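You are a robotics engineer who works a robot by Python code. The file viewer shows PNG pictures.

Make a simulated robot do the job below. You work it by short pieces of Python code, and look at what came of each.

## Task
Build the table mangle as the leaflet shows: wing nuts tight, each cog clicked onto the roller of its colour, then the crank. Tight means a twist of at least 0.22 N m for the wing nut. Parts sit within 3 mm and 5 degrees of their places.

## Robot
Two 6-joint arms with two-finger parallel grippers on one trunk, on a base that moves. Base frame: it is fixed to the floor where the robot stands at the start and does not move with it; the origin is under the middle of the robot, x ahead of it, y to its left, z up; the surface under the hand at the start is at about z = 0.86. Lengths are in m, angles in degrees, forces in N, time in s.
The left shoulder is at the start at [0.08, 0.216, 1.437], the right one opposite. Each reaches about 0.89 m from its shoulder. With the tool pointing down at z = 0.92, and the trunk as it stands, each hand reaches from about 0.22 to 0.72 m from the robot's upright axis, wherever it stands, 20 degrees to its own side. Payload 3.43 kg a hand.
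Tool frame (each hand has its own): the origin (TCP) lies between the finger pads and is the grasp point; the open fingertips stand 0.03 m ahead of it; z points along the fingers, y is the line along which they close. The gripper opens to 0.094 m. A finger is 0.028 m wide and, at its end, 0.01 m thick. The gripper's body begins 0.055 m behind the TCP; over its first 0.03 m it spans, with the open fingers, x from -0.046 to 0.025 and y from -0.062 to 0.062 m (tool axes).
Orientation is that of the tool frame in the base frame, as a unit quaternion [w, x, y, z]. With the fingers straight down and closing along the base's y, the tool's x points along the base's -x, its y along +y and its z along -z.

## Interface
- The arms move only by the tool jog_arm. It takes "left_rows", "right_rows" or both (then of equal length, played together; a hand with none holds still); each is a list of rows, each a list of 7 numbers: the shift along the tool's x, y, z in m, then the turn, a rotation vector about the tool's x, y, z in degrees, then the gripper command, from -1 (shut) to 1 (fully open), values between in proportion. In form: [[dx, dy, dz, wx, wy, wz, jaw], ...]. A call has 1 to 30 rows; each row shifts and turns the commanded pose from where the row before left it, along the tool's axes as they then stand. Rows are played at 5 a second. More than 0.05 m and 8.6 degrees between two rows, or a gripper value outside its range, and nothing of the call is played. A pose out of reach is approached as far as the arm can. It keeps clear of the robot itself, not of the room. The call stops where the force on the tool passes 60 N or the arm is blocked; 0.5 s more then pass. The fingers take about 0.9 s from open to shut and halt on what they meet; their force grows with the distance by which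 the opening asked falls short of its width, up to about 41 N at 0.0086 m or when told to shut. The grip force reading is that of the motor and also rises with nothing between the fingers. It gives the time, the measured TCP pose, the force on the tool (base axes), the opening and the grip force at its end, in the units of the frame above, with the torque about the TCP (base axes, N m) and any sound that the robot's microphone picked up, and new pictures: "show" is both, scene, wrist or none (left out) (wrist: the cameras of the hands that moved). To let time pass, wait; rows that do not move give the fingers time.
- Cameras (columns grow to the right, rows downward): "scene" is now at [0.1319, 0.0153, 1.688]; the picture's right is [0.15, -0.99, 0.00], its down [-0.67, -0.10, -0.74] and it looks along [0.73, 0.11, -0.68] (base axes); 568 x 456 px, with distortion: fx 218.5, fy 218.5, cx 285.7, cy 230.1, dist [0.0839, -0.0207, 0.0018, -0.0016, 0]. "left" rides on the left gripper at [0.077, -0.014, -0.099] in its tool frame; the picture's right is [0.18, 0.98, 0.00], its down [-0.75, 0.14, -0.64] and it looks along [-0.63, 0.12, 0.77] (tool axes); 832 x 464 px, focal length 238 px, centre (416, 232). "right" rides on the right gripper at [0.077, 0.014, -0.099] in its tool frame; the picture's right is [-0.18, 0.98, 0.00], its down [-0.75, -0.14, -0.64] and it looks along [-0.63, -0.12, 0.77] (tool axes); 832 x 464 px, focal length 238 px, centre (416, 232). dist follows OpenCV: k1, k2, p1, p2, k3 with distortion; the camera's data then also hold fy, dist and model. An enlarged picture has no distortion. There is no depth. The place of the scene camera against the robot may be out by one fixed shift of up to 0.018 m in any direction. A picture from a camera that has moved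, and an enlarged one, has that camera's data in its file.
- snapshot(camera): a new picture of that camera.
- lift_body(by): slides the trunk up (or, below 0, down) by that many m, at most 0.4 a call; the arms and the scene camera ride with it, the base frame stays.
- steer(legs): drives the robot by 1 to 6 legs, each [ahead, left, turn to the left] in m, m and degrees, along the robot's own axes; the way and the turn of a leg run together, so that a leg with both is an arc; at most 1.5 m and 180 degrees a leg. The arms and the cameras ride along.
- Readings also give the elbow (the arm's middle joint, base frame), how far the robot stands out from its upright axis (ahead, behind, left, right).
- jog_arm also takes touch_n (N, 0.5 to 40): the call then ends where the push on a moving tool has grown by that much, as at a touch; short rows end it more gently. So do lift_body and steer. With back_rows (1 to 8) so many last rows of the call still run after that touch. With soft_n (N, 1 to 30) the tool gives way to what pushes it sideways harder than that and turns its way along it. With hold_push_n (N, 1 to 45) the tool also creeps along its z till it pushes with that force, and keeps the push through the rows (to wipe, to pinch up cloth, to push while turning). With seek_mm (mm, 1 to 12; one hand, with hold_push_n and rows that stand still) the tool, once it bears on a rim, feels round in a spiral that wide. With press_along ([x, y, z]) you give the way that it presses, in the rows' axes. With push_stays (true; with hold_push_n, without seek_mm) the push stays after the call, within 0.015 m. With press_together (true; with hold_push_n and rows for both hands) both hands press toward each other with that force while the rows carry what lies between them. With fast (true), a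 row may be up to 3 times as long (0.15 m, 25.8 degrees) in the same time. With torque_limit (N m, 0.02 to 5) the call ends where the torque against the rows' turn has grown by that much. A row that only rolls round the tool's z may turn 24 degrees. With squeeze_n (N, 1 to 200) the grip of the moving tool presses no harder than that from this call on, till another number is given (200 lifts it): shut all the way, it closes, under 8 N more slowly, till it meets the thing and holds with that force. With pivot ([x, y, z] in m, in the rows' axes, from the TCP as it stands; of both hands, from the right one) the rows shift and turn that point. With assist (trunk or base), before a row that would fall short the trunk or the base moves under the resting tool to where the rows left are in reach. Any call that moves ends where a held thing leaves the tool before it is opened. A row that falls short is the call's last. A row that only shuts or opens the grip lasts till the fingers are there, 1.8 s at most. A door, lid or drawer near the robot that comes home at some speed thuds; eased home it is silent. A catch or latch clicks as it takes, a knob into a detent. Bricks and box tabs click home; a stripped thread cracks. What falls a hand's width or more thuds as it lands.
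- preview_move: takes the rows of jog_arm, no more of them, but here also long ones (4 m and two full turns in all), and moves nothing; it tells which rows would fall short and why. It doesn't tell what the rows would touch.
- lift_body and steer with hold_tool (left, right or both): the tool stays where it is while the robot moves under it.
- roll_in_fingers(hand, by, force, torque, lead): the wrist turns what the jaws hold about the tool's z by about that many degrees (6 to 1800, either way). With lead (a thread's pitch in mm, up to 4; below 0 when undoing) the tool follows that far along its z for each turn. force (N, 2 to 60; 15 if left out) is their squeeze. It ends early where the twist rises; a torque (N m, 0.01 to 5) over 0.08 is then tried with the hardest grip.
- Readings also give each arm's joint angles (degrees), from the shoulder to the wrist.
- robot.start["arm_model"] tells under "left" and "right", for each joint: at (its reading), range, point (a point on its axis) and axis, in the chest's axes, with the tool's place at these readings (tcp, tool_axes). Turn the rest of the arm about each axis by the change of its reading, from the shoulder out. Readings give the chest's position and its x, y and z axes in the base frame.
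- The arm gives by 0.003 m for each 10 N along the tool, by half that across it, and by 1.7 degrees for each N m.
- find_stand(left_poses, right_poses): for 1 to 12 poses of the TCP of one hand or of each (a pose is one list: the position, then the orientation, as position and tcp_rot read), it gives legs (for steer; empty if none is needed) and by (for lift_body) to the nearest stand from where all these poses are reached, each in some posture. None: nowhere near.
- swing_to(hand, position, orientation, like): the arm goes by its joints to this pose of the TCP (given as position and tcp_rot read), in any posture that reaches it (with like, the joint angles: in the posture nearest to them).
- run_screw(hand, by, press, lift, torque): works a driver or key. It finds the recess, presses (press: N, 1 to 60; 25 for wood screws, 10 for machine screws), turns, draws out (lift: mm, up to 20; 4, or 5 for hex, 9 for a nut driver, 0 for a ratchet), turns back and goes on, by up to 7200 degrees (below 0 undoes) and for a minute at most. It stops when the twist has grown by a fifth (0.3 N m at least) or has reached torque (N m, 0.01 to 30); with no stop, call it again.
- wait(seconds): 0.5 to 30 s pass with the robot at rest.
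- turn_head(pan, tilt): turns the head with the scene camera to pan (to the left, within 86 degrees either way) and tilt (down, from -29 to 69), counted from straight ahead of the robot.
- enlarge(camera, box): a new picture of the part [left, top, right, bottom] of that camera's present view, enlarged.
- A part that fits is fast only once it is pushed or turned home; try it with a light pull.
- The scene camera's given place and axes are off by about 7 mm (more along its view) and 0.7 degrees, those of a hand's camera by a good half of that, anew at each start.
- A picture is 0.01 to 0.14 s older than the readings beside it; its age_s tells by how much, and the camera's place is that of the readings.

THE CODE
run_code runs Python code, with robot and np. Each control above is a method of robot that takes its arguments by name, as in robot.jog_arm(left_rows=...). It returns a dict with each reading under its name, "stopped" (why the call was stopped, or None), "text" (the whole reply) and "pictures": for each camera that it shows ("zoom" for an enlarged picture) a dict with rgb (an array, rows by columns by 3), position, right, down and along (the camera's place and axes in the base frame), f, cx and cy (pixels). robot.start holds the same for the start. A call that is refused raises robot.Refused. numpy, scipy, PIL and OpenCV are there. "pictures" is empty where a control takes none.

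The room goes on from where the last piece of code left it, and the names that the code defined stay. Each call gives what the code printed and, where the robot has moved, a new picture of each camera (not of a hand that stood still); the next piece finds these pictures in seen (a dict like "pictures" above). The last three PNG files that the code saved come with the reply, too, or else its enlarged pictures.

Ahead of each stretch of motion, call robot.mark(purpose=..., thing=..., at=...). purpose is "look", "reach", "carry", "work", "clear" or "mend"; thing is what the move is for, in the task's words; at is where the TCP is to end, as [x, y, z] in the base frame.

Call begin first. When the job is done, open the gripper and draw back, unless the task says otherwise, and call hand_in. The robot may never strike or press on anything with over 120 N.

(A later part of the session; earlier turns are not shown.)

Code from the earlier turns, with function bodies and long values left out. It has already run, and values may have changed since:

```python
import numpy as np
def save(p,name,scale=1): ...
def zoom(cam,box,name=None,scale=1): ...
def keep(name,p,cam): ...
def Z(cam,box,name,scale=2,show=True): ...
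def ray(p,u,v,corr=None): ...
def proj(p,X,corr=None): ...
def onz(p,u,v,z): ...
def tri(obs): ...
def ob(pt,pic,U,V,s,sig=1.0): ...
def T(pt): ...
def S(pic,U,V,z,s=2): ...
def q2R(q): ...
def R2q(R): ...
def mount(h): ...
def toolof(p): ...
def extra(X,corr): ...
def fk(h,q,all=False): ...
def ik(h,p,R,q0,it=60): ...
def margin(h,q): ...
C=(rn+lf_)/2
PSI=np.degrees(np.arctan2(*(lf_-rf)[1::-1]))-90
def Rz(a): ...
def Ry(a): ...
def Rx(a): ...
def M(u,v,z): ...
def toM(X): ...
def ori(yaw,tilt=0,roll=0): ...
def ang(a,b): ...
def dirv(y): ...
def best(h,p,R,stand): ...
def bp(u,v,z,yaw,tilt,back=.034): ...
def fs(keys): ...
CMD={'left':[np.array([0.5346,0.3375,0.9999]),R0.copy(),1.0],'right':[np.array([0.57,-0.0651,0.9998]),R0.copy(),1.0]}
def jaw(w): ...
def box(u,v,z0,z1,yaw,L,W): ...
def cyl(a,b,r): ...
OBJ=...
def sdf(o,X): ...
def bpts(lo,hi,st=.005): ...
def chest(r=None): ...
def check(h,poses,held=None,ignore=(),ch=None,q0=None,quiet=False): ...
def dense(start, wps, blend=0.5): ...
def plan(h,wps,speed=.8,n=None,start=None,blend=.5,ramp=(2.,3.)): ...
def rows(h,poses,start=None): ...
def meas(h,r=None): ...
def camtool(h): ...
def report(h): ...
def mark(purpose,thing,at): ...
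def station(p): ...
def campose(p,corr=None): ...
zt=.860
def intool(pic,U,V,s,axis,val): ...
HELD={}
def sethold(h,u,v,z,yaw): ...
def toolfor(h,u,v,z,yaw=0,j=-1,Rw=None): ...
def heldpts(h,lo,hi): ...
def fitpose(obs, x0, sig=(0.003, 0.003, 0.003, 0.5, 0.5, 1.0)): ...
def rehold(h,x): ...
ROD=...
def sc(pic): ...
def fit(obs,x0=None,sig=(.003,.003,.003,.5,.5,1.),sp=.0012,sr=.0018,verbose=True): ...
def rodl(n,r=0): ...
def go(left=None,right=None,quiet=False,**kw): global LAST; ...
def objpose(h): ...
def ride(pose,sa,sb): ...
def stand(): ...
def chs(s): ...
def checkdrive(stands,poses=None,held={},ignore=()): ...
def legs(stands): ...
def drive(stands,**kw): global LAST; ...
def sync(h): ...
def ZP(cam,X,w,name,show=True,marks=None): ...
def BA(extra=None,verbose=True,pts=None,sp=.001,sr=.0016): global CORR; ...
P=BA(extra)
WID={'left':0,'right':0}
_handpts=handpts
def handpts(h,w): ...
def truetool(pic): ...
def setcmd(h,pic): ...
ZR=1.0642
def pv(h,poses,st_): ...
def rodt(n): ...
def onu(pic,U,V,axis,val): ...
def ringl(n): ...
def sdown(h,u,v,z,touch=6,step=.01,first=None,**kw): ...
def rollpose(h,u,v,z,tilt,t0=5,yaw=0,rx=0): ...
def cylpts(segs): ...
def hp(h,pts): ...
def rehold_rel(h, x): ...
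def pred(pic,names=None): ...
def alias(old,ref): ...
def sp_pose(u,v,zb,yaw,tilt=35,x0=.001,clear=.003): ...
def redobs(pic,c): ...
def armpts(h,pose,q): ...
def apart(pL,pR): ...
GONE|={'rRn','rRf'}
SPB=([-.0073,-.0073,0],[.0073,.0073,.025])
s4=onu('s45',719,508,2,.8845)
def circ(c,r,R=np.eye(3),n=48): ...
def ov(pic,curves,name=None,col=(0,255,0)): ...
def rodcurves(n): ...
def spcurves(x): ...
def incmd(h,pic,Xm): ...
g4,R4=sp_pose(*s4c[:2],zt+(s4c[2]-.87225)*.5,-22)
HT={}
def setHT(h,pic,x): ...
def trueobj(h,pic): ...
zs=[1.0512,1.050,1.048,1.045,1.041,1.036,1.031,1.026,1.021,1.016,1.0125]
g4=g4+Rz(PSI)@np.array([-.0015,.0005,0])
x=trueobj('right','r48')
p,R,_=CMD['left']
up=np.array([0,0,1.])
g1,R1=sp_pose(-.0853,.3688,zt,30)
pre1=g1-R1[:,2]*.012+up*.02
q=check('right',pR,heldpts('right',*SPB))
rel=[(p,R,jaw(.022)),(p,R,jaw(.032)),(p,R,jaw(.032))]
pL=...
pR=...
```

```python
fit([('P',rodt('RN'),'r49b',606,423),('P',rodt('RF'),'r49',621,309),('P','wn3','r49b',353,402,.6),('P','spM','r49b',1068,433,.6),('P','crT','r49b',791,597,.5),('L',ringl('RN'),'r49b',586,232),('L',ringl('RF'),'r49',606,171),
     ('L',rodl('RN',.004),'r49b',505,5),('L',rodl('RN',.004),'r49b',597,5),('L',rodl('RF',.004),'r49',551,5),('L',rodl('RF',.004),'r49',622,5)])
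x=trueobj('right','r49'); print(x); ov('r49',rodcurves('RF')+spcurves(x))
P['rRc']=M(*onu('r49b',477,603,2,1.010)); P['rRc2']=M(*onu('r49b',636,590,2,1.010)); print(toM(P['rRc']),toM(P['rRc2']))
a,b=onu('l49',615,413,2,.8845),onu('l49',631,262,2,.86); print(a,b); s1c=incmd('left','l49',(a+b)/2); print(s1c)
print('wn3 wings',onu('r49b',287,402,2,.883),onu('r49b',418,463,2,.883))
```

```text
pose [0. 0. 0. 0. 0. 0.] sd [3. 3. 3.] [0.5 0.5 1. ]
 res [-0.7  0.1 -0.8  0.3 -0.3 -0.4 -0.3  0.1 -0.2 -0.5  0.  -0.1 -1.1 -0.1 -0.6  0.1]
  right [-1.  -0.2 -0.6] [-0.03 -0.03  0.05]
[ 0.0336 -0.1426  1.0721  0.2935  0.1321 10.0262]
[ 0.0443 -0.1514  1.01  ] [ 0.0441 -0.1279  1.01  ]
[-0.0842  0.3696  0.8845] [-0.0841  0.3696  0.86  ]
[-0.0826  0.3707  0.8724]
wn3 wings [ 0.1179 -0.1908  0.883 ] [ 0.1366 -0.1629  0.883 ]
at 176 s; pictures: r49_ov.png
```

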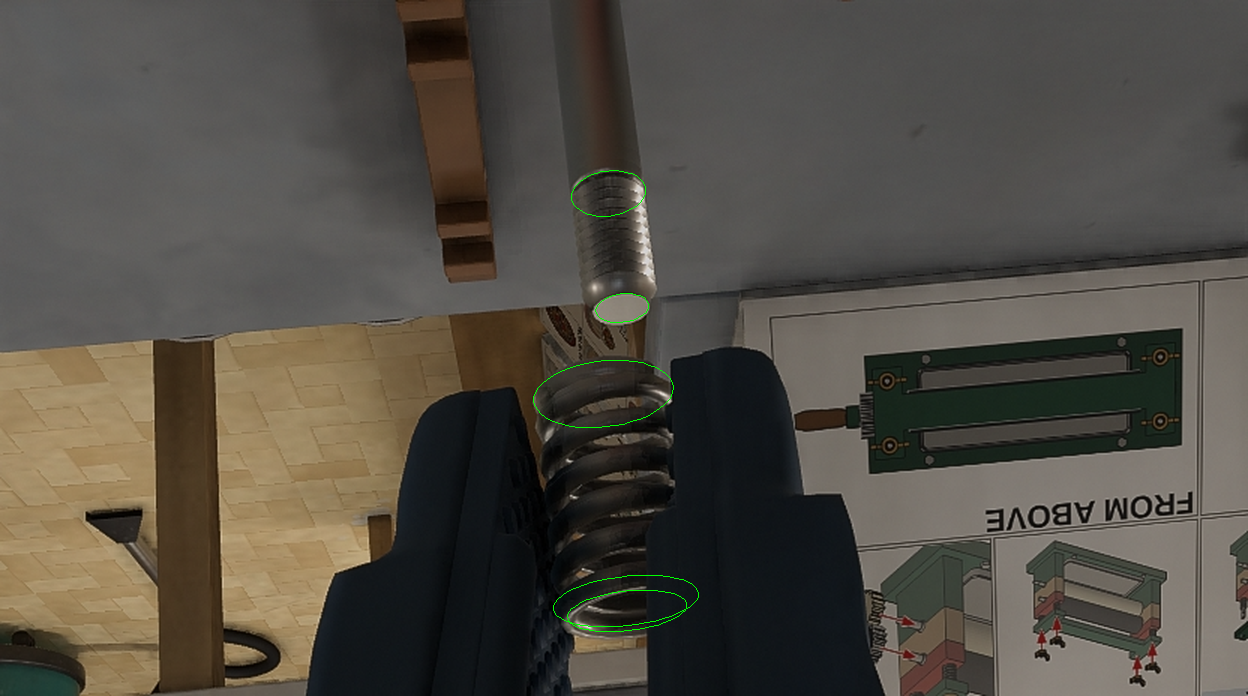

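```python
rehold('right',x)
zs=[1.0705,1.068,1.065,1.062,1.059,1.056,1.053,1.051,1.049,1.046,1.042,1.037,1.032,1.027,1.022,1.017,1.013]
pR=[toolfor('right',ROD['RF'][0]-.0002,ROD['RF'][1],z,10) for z in zs]
g1,R1=sp_pose(-.0836,.3701,zt,30)
pL=plan('left',[(g1,R1,jaw(.032))],n=7)
mark('carry','spring',pR[-1][0])
r=go(left=pL,right=pR,touch_n=4); print(objpose('right'))
Z('right',[300,40,540,174],'r50b',1.5); ZP('right',M(*ROD['RF'],objpose('right')[2]+.01),200,'r50'); ZP('left',M(-.0853,.3688,.875),260,'l50')
pred('r50b'); pred('r50'); pred('l50')
```

```text
["stopped in row 10 (right hand): the force on the tool changed by as much as was asked; the commanded pose now lies on the row's line, as far along as the tool got"]
left M [-0.0971  0.3607  0.8966] read-cmd [ 0.1 -0.4 -0.2] cam-cmd [ 0.8 -1.2  0.2] rot [0.25 0.15 0.13] F [0.0, 0.2, -0.5] T [0.0, 0.03, -0.01] w 0.0322 0.1 q [35.2, -13.3, 0.0, 108.1, 3.2, -59.9, -6.0]
right M [ 0.0166 -0.1409  1.0878] read-cmd [ 3.6 -2.1 -0.5] cam-cmd [ 2.5 -2.1  0.6] rot [ 0.04  0.38 -0.01] F [-2.3, -2.1, 1.7] T [-0.04, 0.09, -0.06] w 0.0142 39.1 q [-21.3, 7.0, 0.0, 122.9, -6.7, -96.0, 8.5]
t 178.3 chest [0.1722, 0.2634, 1.4351]
[ 0.0315 -0.1397  1.0526  0.      0.     10.    ]
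r50b {'crH': (580, 144), 'crT': (793, 465), 'spM': (1076, 297), 'wn3': (350, 266), 'rodRNt': (581, 456), 'rRc': (464, 519), 'rRc2': (627, 506)}
r50 {'rodRFt': (630, 363)}
l50 {'spL1': (617, 412)}
at 178 s; pictures: scene, right, left, r50b.png, r50.png, l50.png
```

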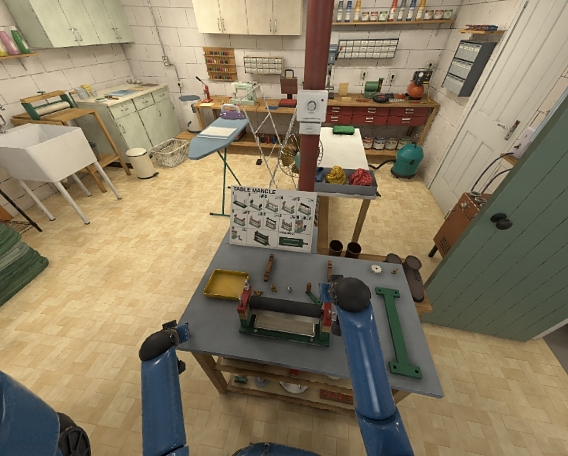

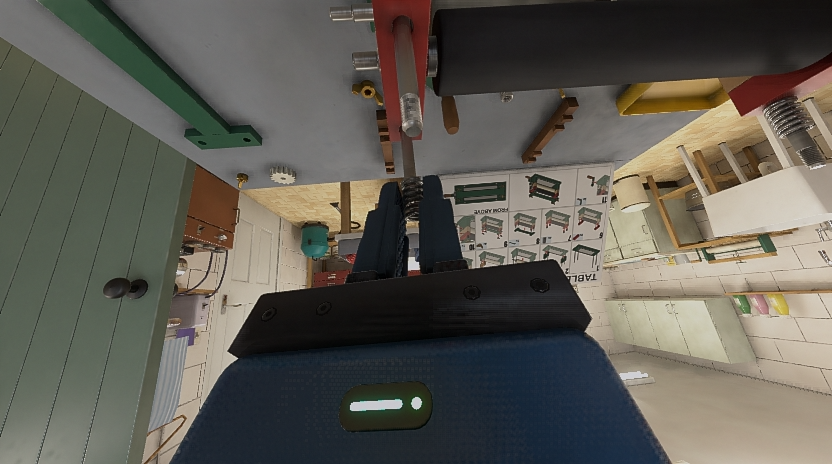

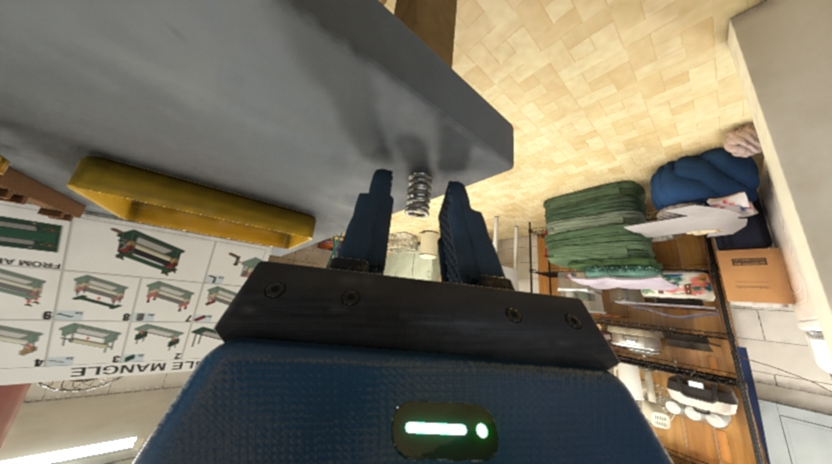

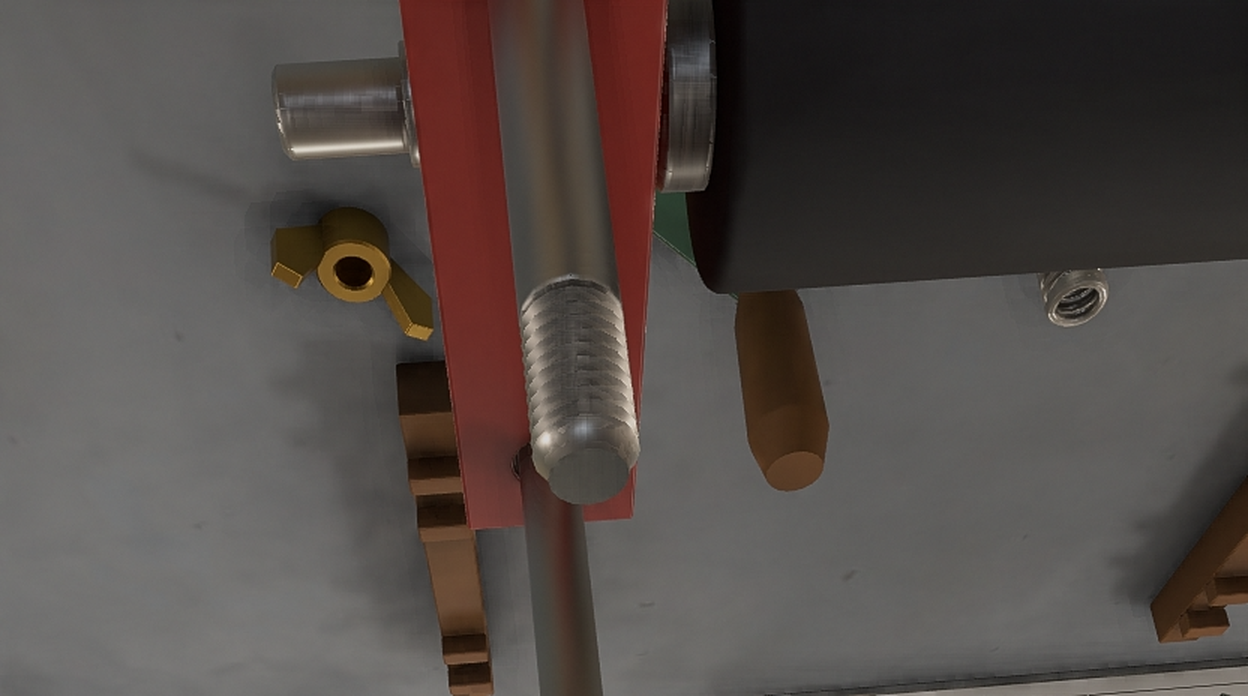

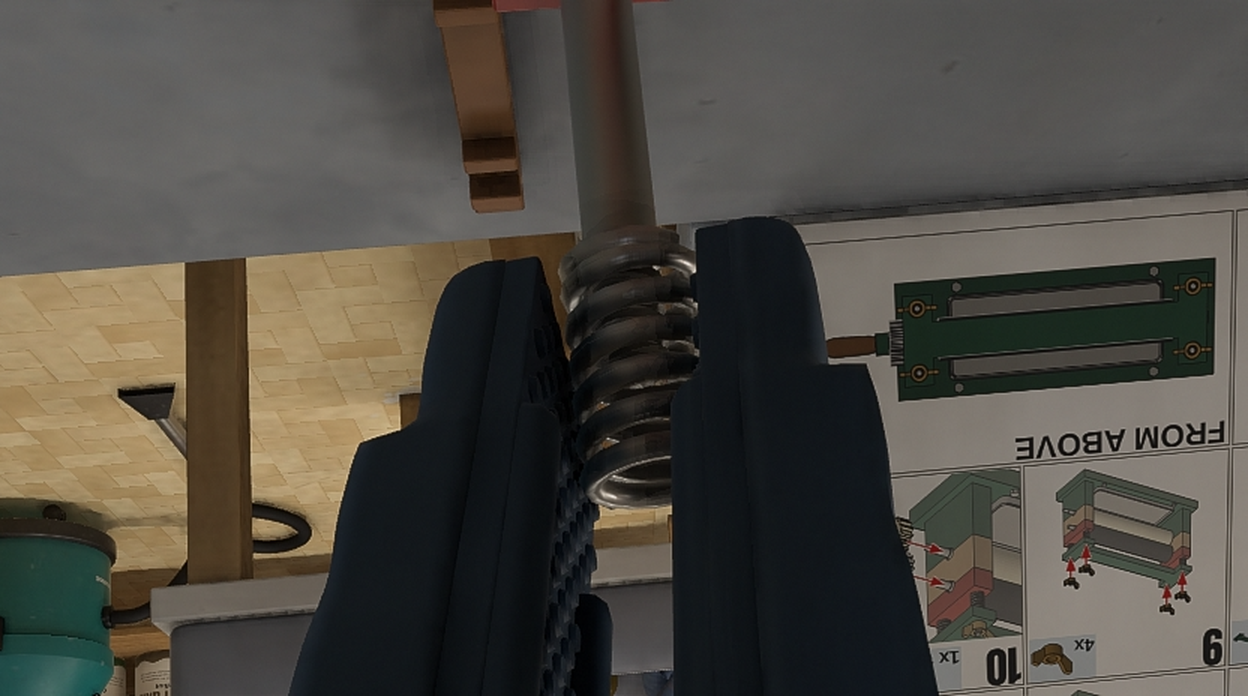

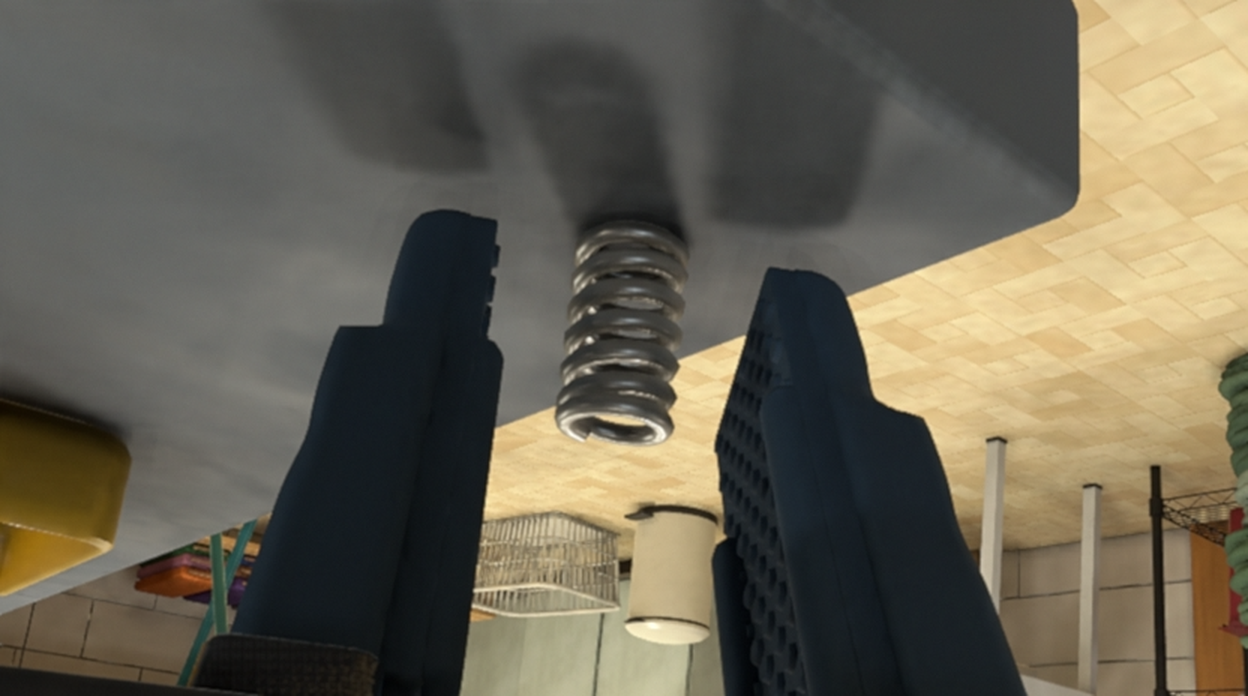

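```python
fit([('P',rodt('RN'),'r50b',589,475),('P','wn3','r50b',354,271,.6),('P','spM','r50b',1078,302,.6),('P','crT','r50b',795,471,.5),('L',ringl('RN'),'r50b',570,276),('P','rRc','r50b',470,529,.3),('P','rRc2','r50b',632,517,.3),
     ('L',rodl('RN',.004),'r50b',489,5),('L',rodl('RN',.004),'r50b',585,5),('L',rodl('RF',.004),'r50',562,5),('L',rodl('RF',.004),'r50',633,5),('L',rodl('RF',.004),'r50',581,222),('L',rodl('RF',.004),'r50',654,215)])
x=trueobj('right','r50'); print(x)
a,b=onu('l50',614,423,2,.8845),onu('l50',631,248,2,.86); print(a,b,incmd('left','l50',(a+b)/2))
rehold('right',x)
du=min(0,ROD['RF'][0]-x[0])-.0007; print(du)
zs=[x[2]+.0003,1.050,1.048,1.045,1.041,1.036,1.031,1.026,1.021,1.016,1.0125]
pR=[toolfor('right',x[0]+du,ROD['RF'][1]-.0001,z,10) for z in zs]
pL=[(g1,R1,jaw(w)) for w in (.027,.021,.017,.012,.004)]+[(g1,R1,-1.)]
r=go(left=pL,right=pR,touch_n=5); print(objpose('right'))
ZP('right',M(*ROD['RF'],objpose('right')[2]+.01),260,'r51'); ZP('left',M(-.0853,.3688,.875),260,'l51')
```

```text
pose [0. 0. 0. 0. 0. 0.] sd [3. 3. 3.] [0.5 0.5 1. ]
 res [-0.2  0.3 -0.  -0.3  0.2 -0.3 -0.  -0.3 -0.1  0.3  0.1  0.1  0.4 -0.4  0.  -0.8 -0.1  0.  -1.2]
  right [-1.1 -0.4 -1.1] [-0.04 -0.03 -0.  ]
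[ 0.031  -0.1392  1.0511 -0.2704  0.2207  9.9578]
[-0.084   0.3695  0.8845] [-0.0834  0.3696  0.86  ] [-0.0845  0.3705  0.872 ]
-0.0007
["stopped in row 5 (right hand): the force on the tool changed by as much as was asked; the commanded pose now lies on the row's line, as far along as the tool got"]
left M [-0.097   0.3609  0.896 ] read-cmd [-0.  -1.2  1.3] cam-cmd [ 0.7 -1.1  0.4] rot [0.2  0.02 0.02] F [-0.4, -0.2, 0.1] T [0.0, -0.01, 0.0] w 0.0139 35.7 q [35.3, -13.4, 0.0, 108.0, 3.2, -59.8, -6.0]
right M [ 0.0167 -0.1414  1.0873] read-cmd [ 4.4 -1.8 -0.4] cam-cmd [ 3.3 -1.9  0.3] rot [ 0.23  0.33 -0.05] F [-0.9, 0.1, 0.1] T [-0.03, 0.05, -0.01] w 0.0142 39.3 q [-21.0, 6.6, 0.0, 123.2, -6.2, -95.6, 8.6]
t 179.7 chest [0.1731, 0.2635, 1.4353]
[ 0.0303 -0.1398  1.0509  0.      0.     10.    ]
at 180 s; pictures: scene, left, r51.png, l51.png
```

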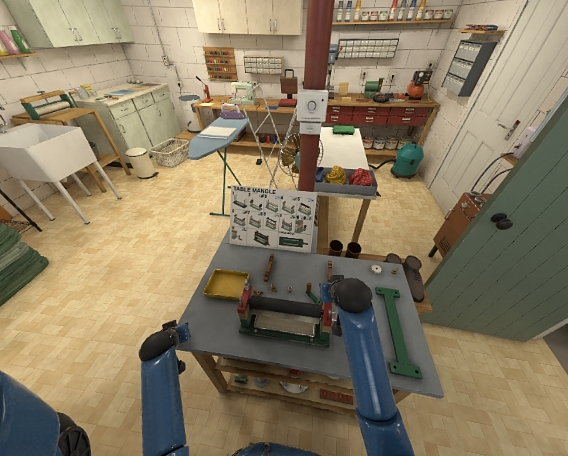

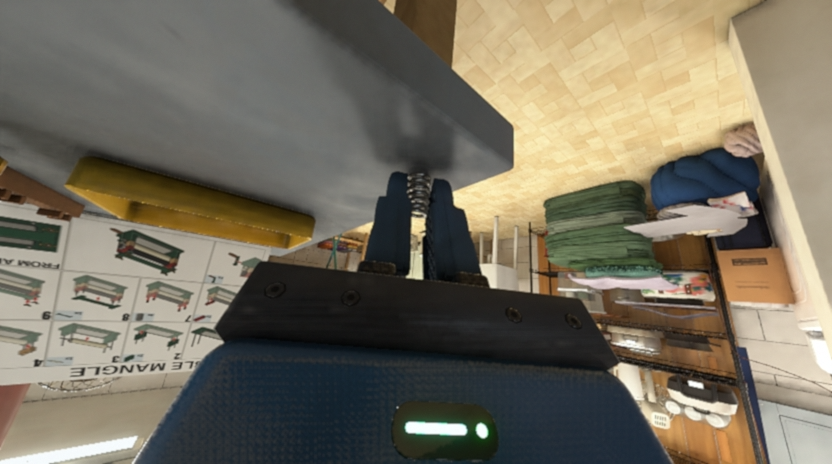

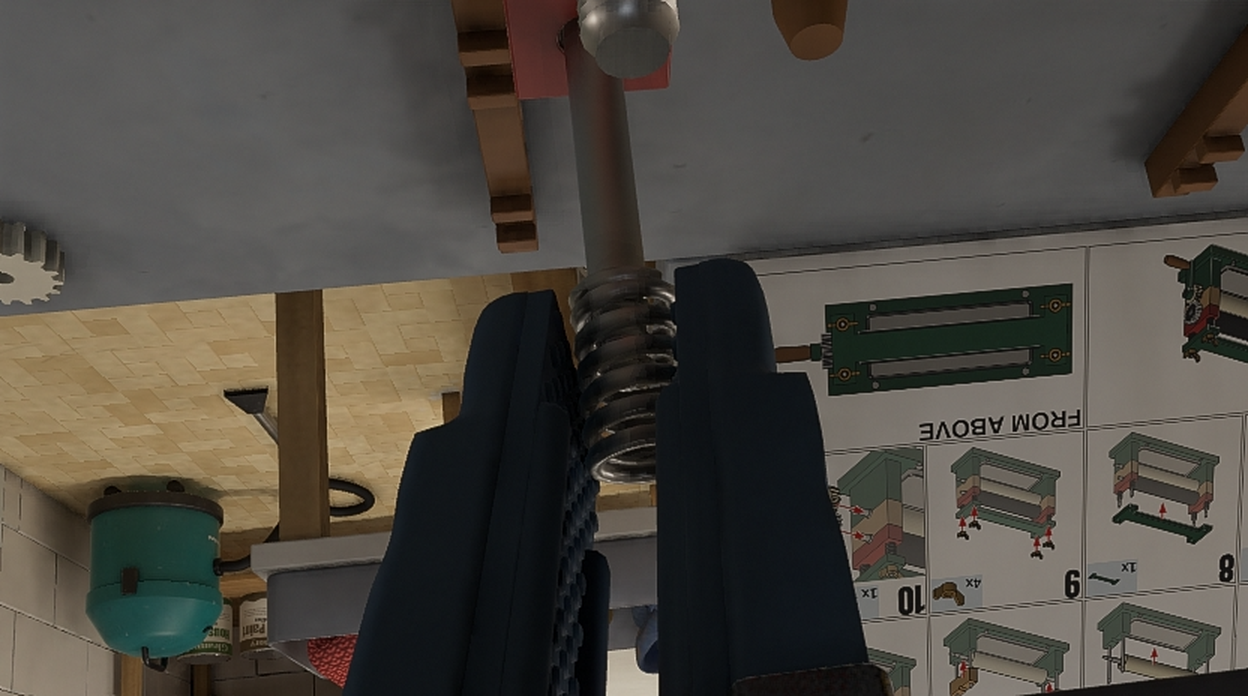

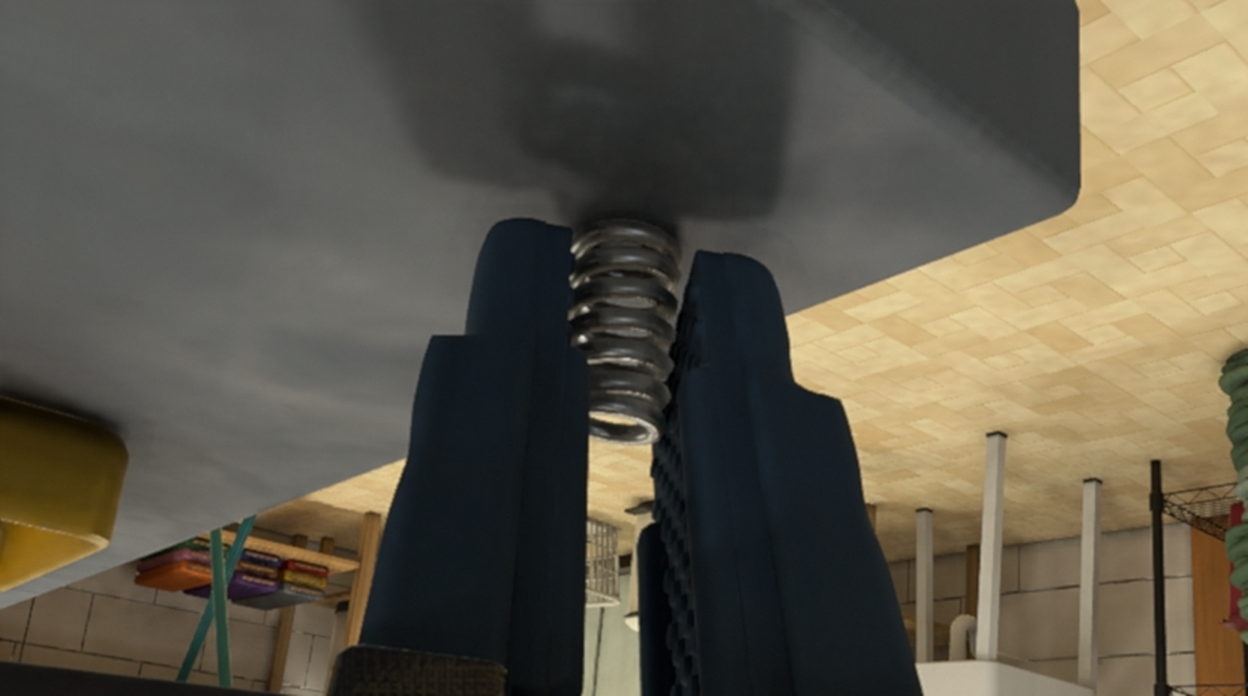

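```python
o=objpose('right'); u_,v_=o[0]-.0007,o[1]-.0006
zs=[1.052,1.052,1.0505,1.0485,1.045,1.041,1.036,1.031,1.026,1.021,1.016,1.0125]
pR=[toolfor('right',u_,v_,z,10) for z in zs]
r=go(left=[(g1,R1,-1.)],right=pR,touch_n=5); print(objpose('right'))
ZP('right',M(*ROD['RF'],objpose('right')[2]+.01),260,'r52')
```

```text
["stopped in row 6 (right hand): the force on the tool changed by as much as was asked; the commanded pose now lies on the row's line, as far along as the tool got"]
left M [-0.0968  0.3609  0.8959] read-cmd [ 0.2 -1.2  1.2] cam-cmd [ 0.9 -1.1  0.3] rot [0.2  0.01 0.02] F [0.0, -0.3, 0.3] T [0.05, 0.02, 0.02] w 0.0139 35.5 q [35.3, -13.4, 0.0, 108.1, 3.2, -59.7, -6.0]
right M [ 0.0156 -0.1411  1.0858] read-cmd [ 5.2 -2.2  0.3] cam-cmd [ 3.1 -0.9 -0.3] rot [0.1  0.32 0.03] F [-0.9, -0.4, -0.5] T [-0.02, 0.06, 0.02] w 0.0142 39.3 q [-20.9, 6.5, 0.0, 123.3, -6.1, -95.5, 8.5]
t 181.3 chest [0.1736, 0.2636, 1.4353]
[ 0.0296 -0.1404  1.05    0.      0.     10.    ]
at 181 s; pictures: scene, r52.png
```

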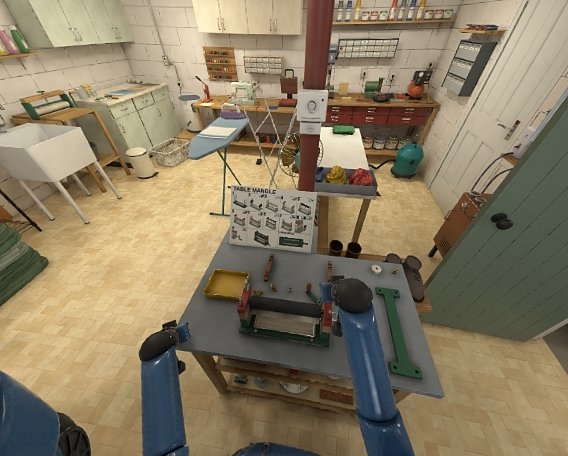

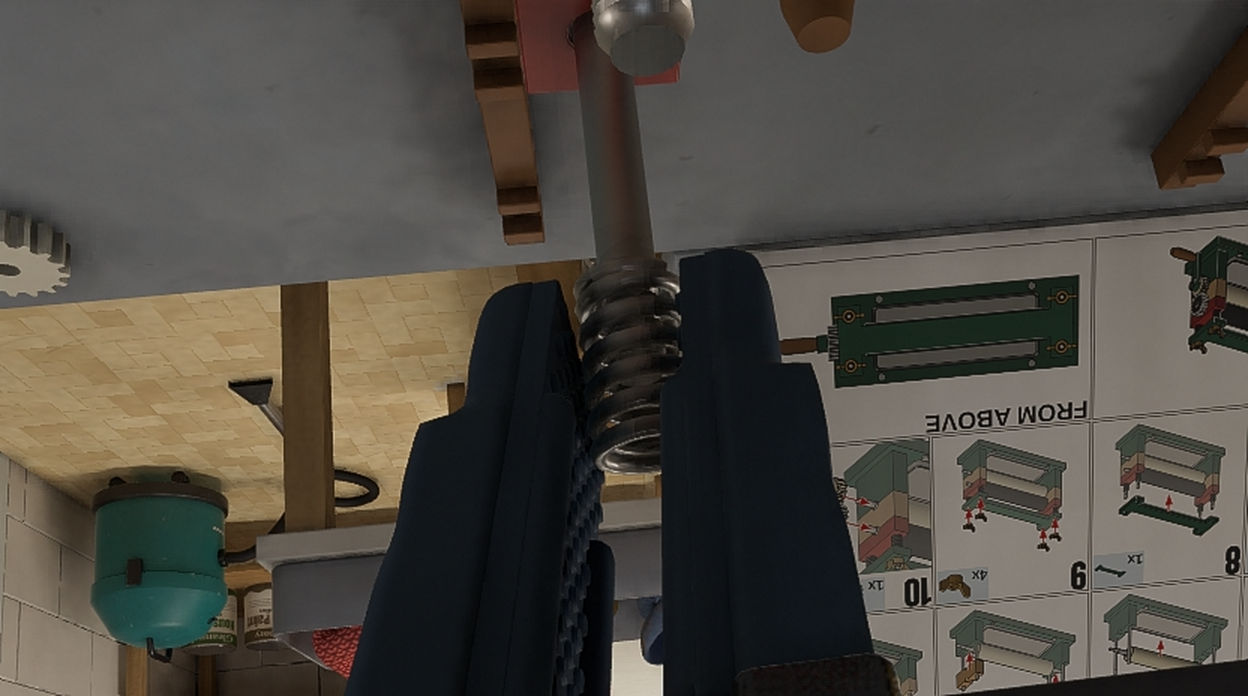

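```python
Z('right',[300,40,540,174],'r52b',1.5); Z('right',[372,155,452,200],'r52c',1.5); pred('r52b')
r=robot.wait(seconds=.5); print(r['right_contact_force'],r['right_torque'],r['left_contact_force'])
```

```text
r52b {'crH': (575, 151), 'crT': (789, 471), 'spM': (1070, 300), 'wn3': (345, 272), 'rodRNt': (585, 490), 'rRc': (463, 533), 'rRc2': (626, 520)}
[-0.7, -1.1, 0.4] [-0.05, 0.02, 0.01] [0.9, 1.4, -0.1]
at 182 s; pictures: scene, r52b.png, r52c.png
```

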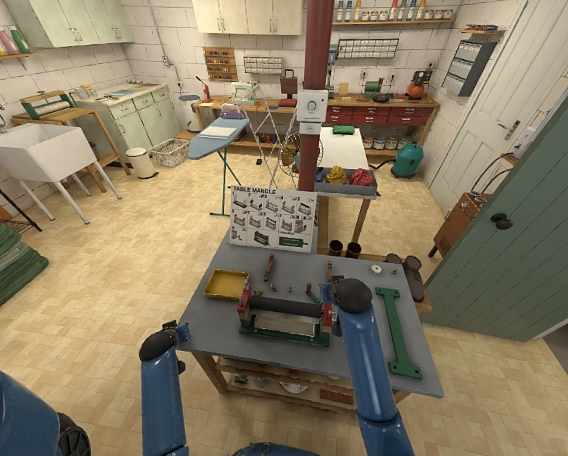

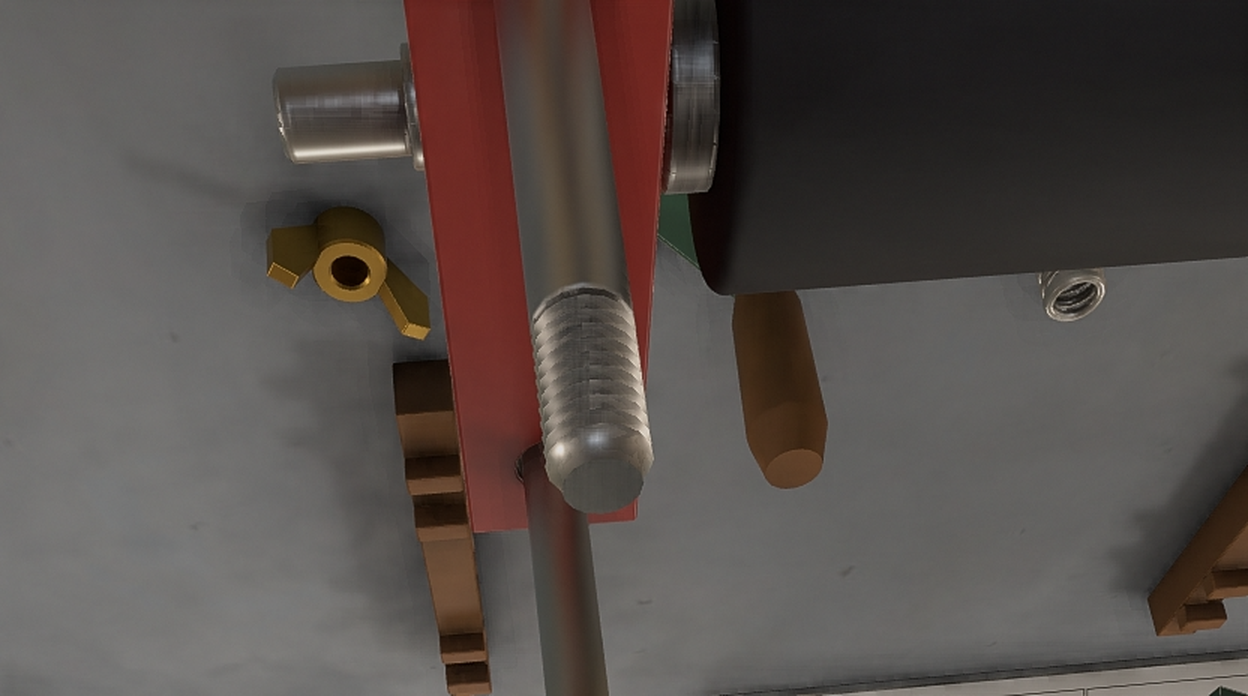

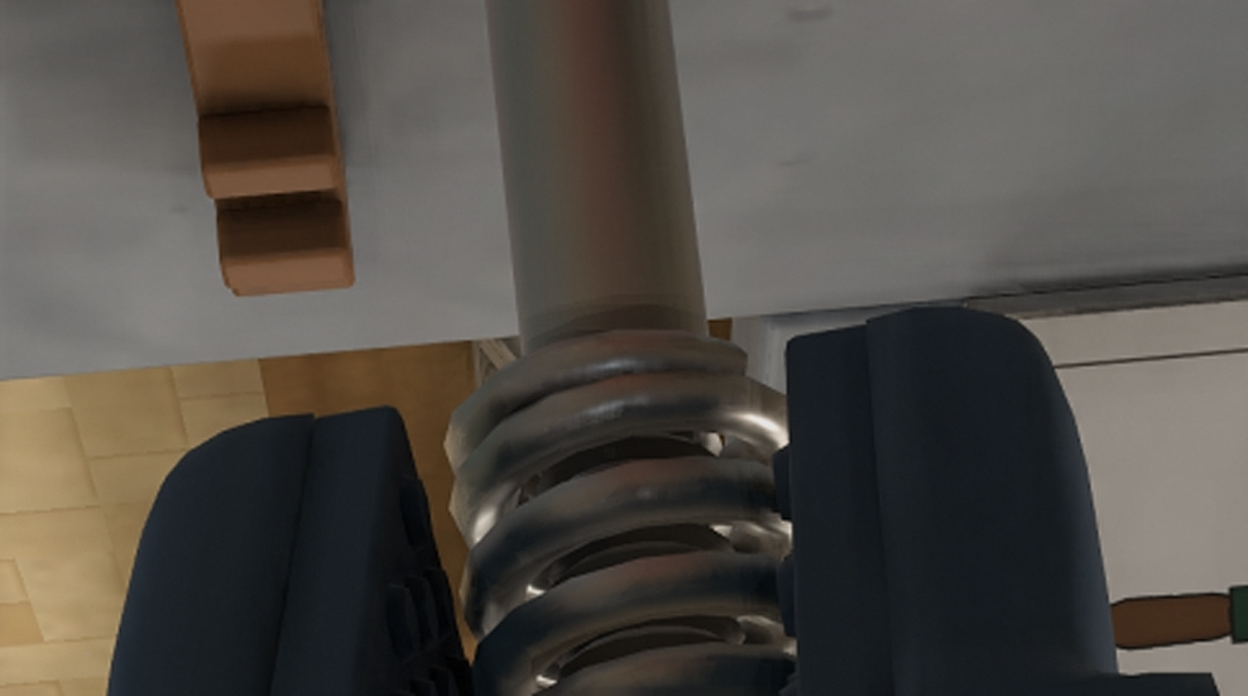

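```python
fit([('P',rodt('RN'),'r52b',603,484),('P','wn3','r52b',350,270,.6),('P','spM','r52b',1075,297,.6),('P','crT','r52b',793,468,.5),('L',ringl('RN'),'r52b',580,285),('P','rRc','r52b',474,533,.3),('P','rRc2','r52b',636,519,.3),
     ('L',rodl('RN',.004),'r52b',495,5),('L',rodl('RN',.004),'r52b',592,5),('L',rodl('RF',.004),'r52c',487,5),('L',rodl('RF',.004),'r52c',668,5),('L',rodl('RF',.004),'r52c',519,330),('L',rodl('RF',.004),'r52c',705,310)])
x=trueobj('right','r52c'); print(x); ov('r52c',rodcurves('RF')+spcurves(x))
```

```text
pose [0. 0. 0. 0. 0. 0.] sd [3. 3. 3.] [0.5 0.5 1. ]
 res [-0.  -0.1 -0.1 -0.3 -0.  -0.6 -0.4 -0.6 -0.2  0.7  0.6  0.4  0.5 -0.1 -0.1 -0.4 -0.4  0.  -0.3]
  right [-0.3 -1.3  0. ] [ 0.02 -0.05 -0.02]
[ 0.0311 -0.1399  1.0504  0.1157 -0.0954 10.0241]
at 182 s; pictures: r52c_ov.png
```

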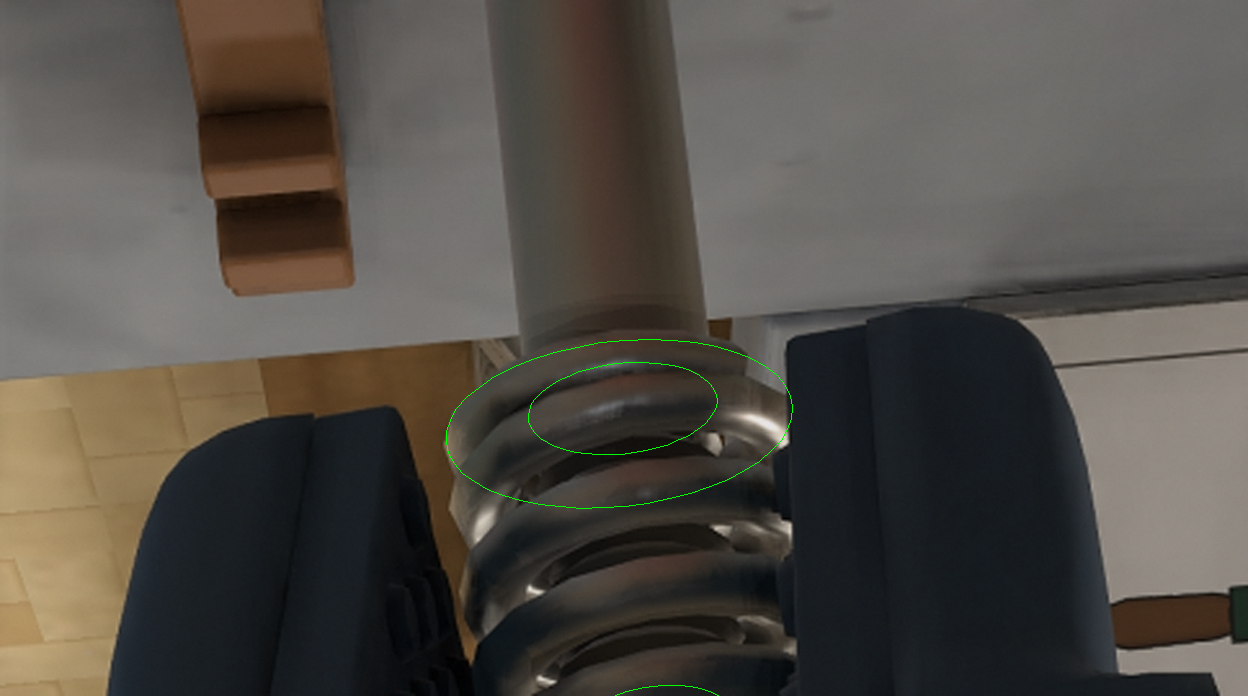

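```python
o=objpose('right'); u_,v_=o[0]-.0014,o[1]+.0001
zs=[1.0515,1.0515,1.050,1.048,1.045,1.041,1.036,1.031,1.026,1.021,1.016,1.0125]
pR=[toolfor('right',u_+(0 if i<3 else .0003),v_,z,10) for i,z in enumerate(zs)]
r=go(right=pR,touch_n=5); print(objpose('right'))
ZP('right',M(*ROD['RF'],objpose('right')[2]+.01),260,'r53')
```

```text
right M [ 0.015  -0.1419  1.0501] read-cmd [ 3.6 -2.6  0.6] cam-cmd [ 3.4 -1.9  1.6] rot [0.25 0.08 0.03] F [2.6, -0.2, 0.5] T [0.0, -0.04, -0.03] w 0.0142 39.1 q [-21.0, 3.1, 0.0, 119.9, -6.2, -88.4, 9.4]
t 184.6 chest [0.1734, 0.2636, 1.4367]
[ 0.0285 -0.1403  1.0125  0.      0.     10.    ]
at 185 s; pictures: scene, right, r53.png
```

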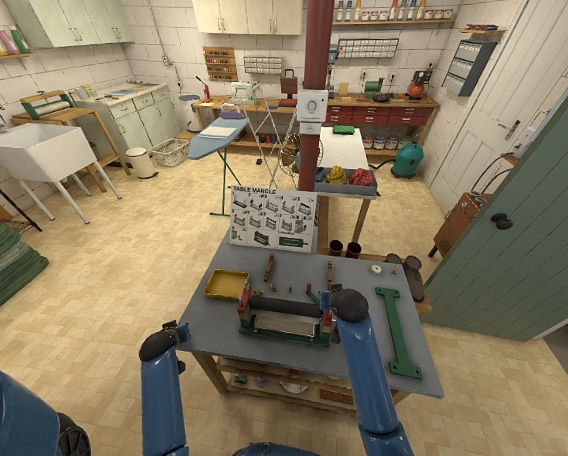

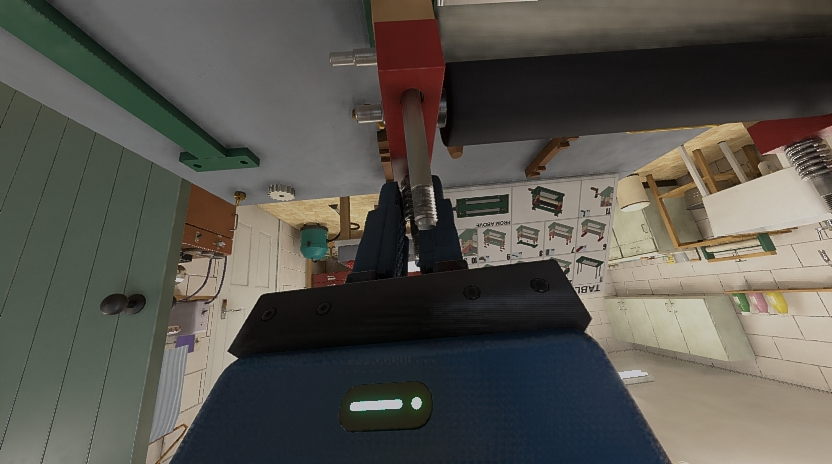

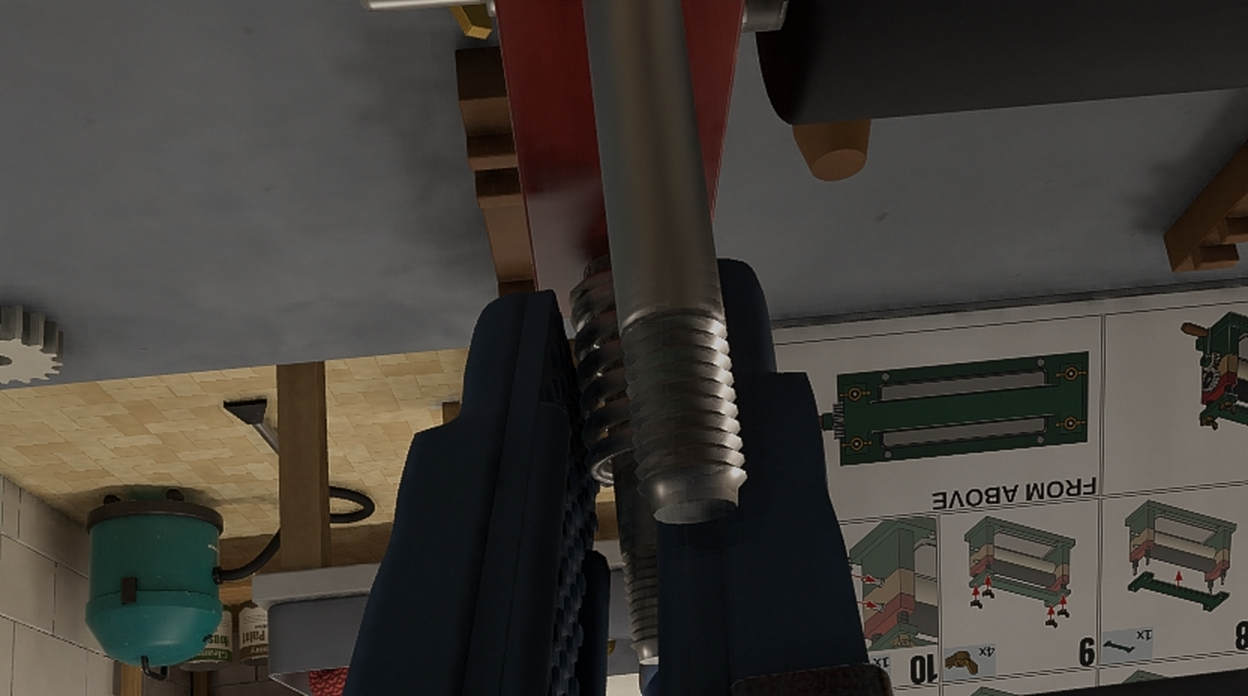

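```python
OBJ['sp2']=('cyl',np.array([*ROD['RF'],1.01]),np.array([*ROD['RF'],1.035]),.0073)
def clear(h,pose,ch=None,q0=None,held=None,ignore=(),st=None):
    st=st or stand(); m,q=best(h,pose[0],pose[1],st)
    if q is None: return -99,None,None
    o,Rb=chs(st); p,R,j=pose; pts=fk(h,q,True)[2]@Rb.T+o; parts={k:(v@R.T+p,0) for k,v in _handpts(h,(j+1)*.047).items()}
    parts['wrist']=(np.linspace(p-R[:,2]*.15,p-R[:,2]*.205,4),.052); parts['fore']=(np.linspace(pts[3],pts[5],16),.055)
    w=(1,'')
    for k,(X,r) in parts.items():
        X=(X-C)@Rz(PSI)
        for n,o_ in OBJ.items():
            if n in ignore or (k,n) in ignore: continue
            d=sdf(o_,X).min()-r
            if d<w[0]: w=(d,k+'-'+n)
    return round(m),round(w[0]*1e3),w[1]
for tilt in (25,30,35,40):
    print('tilt',tilt,[(yaw,clear('right',(*sp_pose(.1389,.0021,zt,yaw,tilt),jaw(.03)),ignore=('sp3',('fing','table')))) for yaw in (45,55,65,75,85,95)])
    print('   RN',[(yaw,clear('right',(*sp_pose(*ROD['RN'],ZR+.008,yaw,tilt),jaw(.014)),ignore=('rodRN',))[0]) for yaw in (-30,-10,10,30,50)])
print('LN',[(yaw,clear('left',(*sp_pose(*ROD['LN'],ZR+.008,yaw,35),jaw(.014)),ignore=('rodLN',))[0]) for yaw in (-60,-40,-25,-10,10,30,50)])
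```

```text
tilt 25 [(45, (50, -15, 'cam-cream')), (55, (47, -8, 'fore-rodRF')), (65, (42, -10, 'fore-rodRF')), (75, (34, -6, 'fore-rodRF')), (85, (17, 9, 'fore-rodRF')), (95, (-99, None, None))]
   RN [(-30, -6), (-10, -2), (10, 1), (30, 1), (50, -1)]
tilt 30 [(45, (55, -21, 'fore-rodRN')), (55, (51, -22, 'fore-rodRF')), (65, (45, -27, 'fore-rodRF')), (75, (37, -20, 'fore-rodRF')), (85, (21, -4, 'fore-rodRF')), (95, (-99, None, None))]
   RN [(-30, -3), (-10, 3), (10, 7), (30, 7), (50, 4)]
tilt 35 [(45, (58, -36, 'fore-rodRN')), (55, (54, -37, 'fore-rodRF')), (65, (48, -41, 'fore-rodRF')), (75, (39, -32, 'fore-rodRF')), (85, (21, -11, 'fore-rodRF')), (95, (-99, None, None))]
   RN [(-30, 1), (-10, 8), (10, 11), (30, 11), (50, 9)]
tilt 40 [(45, (60, -45, 'fore-rodRN')), (55, (55, -47, 'fore-rodRF')), (65, (49, -52, 'fore-rodRF')), (75, (39, -35, 'fore-rodRF')), (85, (17, -12, 'fore-rodRF')), (95, (-99, None, None))]
   RN [(-30, 5), (-10, 14), (10, 10), (30, 10), (50, 14)]
LN [(-60, -4), (-40, 4), (-25, 9), (-10, 7), (10, 7), (30, 7), (50, -1)]
at 185 s; pictures: none, as the robot has not moved
```

```python
for tilt in (15,20,25,30,35,45):
    print('tilt',tilt,[(yaw,clear('left',(*sp_pose(.1389,.0021,zt,yaw,tilt),jaw(.03)),ignore=('sp3',('fing','table')))) for yaw in (-55,-65,-75,-85,-95)])
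    print('   RN',[(yaw,clear('left',(*sp_pose(*ROD['RN'],ZR+.008,yaw,tilt),jaw(.014)),ignore=('rodRN',))[0]) for yaw in (-90,-70,-50,-30,-10,10)])
for tilt in (0,10,20): print('right',tilt,[(yaw,clear('right',(*sp_pose(.1389,.0021,zt,yaw,tilt),jaw(.03)),ignore=('sp3',('fing','table')))) for yaw in (30,45,60,75,85)])
```

```text
tilt 15 [(-55, (38, 8, 'cam-black')), (-65, (37, 10, 'cam-rL')), (-75, (36, 24, 'cam-rL')), (-85, (36, 26, 'fore-rodLF')), (-95, (36, 29, 'fing-wn2'))]
   RN [(-90, -8), (-70, -5), (-50, -4), (-30, -4), (-10, -5), (10, -7)]
tilt 20 [(-55, (40, 2, 'cam-wL')), (-65, (39, 0, 'cam-wL')), (-75, (37, 8, 'fore-rodLF')), (-85, (36, 12, 'fore-rodLF')), (-95, (35, 18, 'fore-rodLF'))]
   RN [(-90, -5), (-70, -2), (-50, 0), (-30, 0), (-10, -1), (10, -4)]
tilt 25 [(-55, (43, -4, 'cam-wL')), (-65, (40, -7, 'fore-rodLF')), (-75, (38, -8, 'fore-rodLF')), (-85, (37, -3, 'fore-rodLF')), (-95, (32, 8, 'fore-rodLF'))]
   RN [(-90, -2), (-70, 2), (-50, 5), (-30, 5), (-10, 3), (10, -1)]
tilt 30 [(-55, (45, -18, 'fore-rodLN')), (-65, (42, -23, 'fore-rodLF')), (-75, (40, -23, 'fore-rodLF')), (-85, (38, -16, 'fore-rodLF')), (-95, (28, 1, 'fore-rodLF'))]
   RN [(-90, 1), (-70, 6), (-50, 10), (-30, 11), (-10, 8), (10, 3)]
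tilt 35 [(-55, (48, -31, 'fore-rodLN')), (-65, (44, -40, 'fore-rodLF')), (-75, (41, -38, 'fore-rodLF')), (-85, (39, -26, 'fore-rodLF')), (-95, (18, 1, 'fore-rodLF'))]
   RN [(-90, 4), (-70, 11), (-50, 16), (-30, 16), (-10, 13), (10, 7)]
tilt 45 [(-55, (54, -52, 'fore-rodLN')), (-65, (48, -48, 'fore-rodLN')), (-75, (43, -39, 'fore-rodLF')), (-85, (29, -27, 'fore-rodLF')), (-95, (-99, None, None))]
   RN [(-90, 11), (-70, 21), (-50, 20), (-30, 19), (-10, 23), (10, 15)]
right 0 [(30, (-99, None, None)), (45, (-99, None, None)), (60, (-99, None, None)), (75, (-99, None, None)), (85, (-99, None, None))]
right 10 [(30, (21, -12, 'cam-black')), (45, (17, 2, 'cam-black')), (60, (-99, None, None)), (75, (-99, None, None)), (85, (-99, None, None))]
right 20 [(30, (46, -19, 'cam-cream')), (45, (44, -12, 'cam-black')), (60, (39, 6, 'cam-wR')), (75, (28, 10, 'fore-rodRF')), (85, (-99, None, None))]
at 185 s; pictures: none, as the robot has not moved
```

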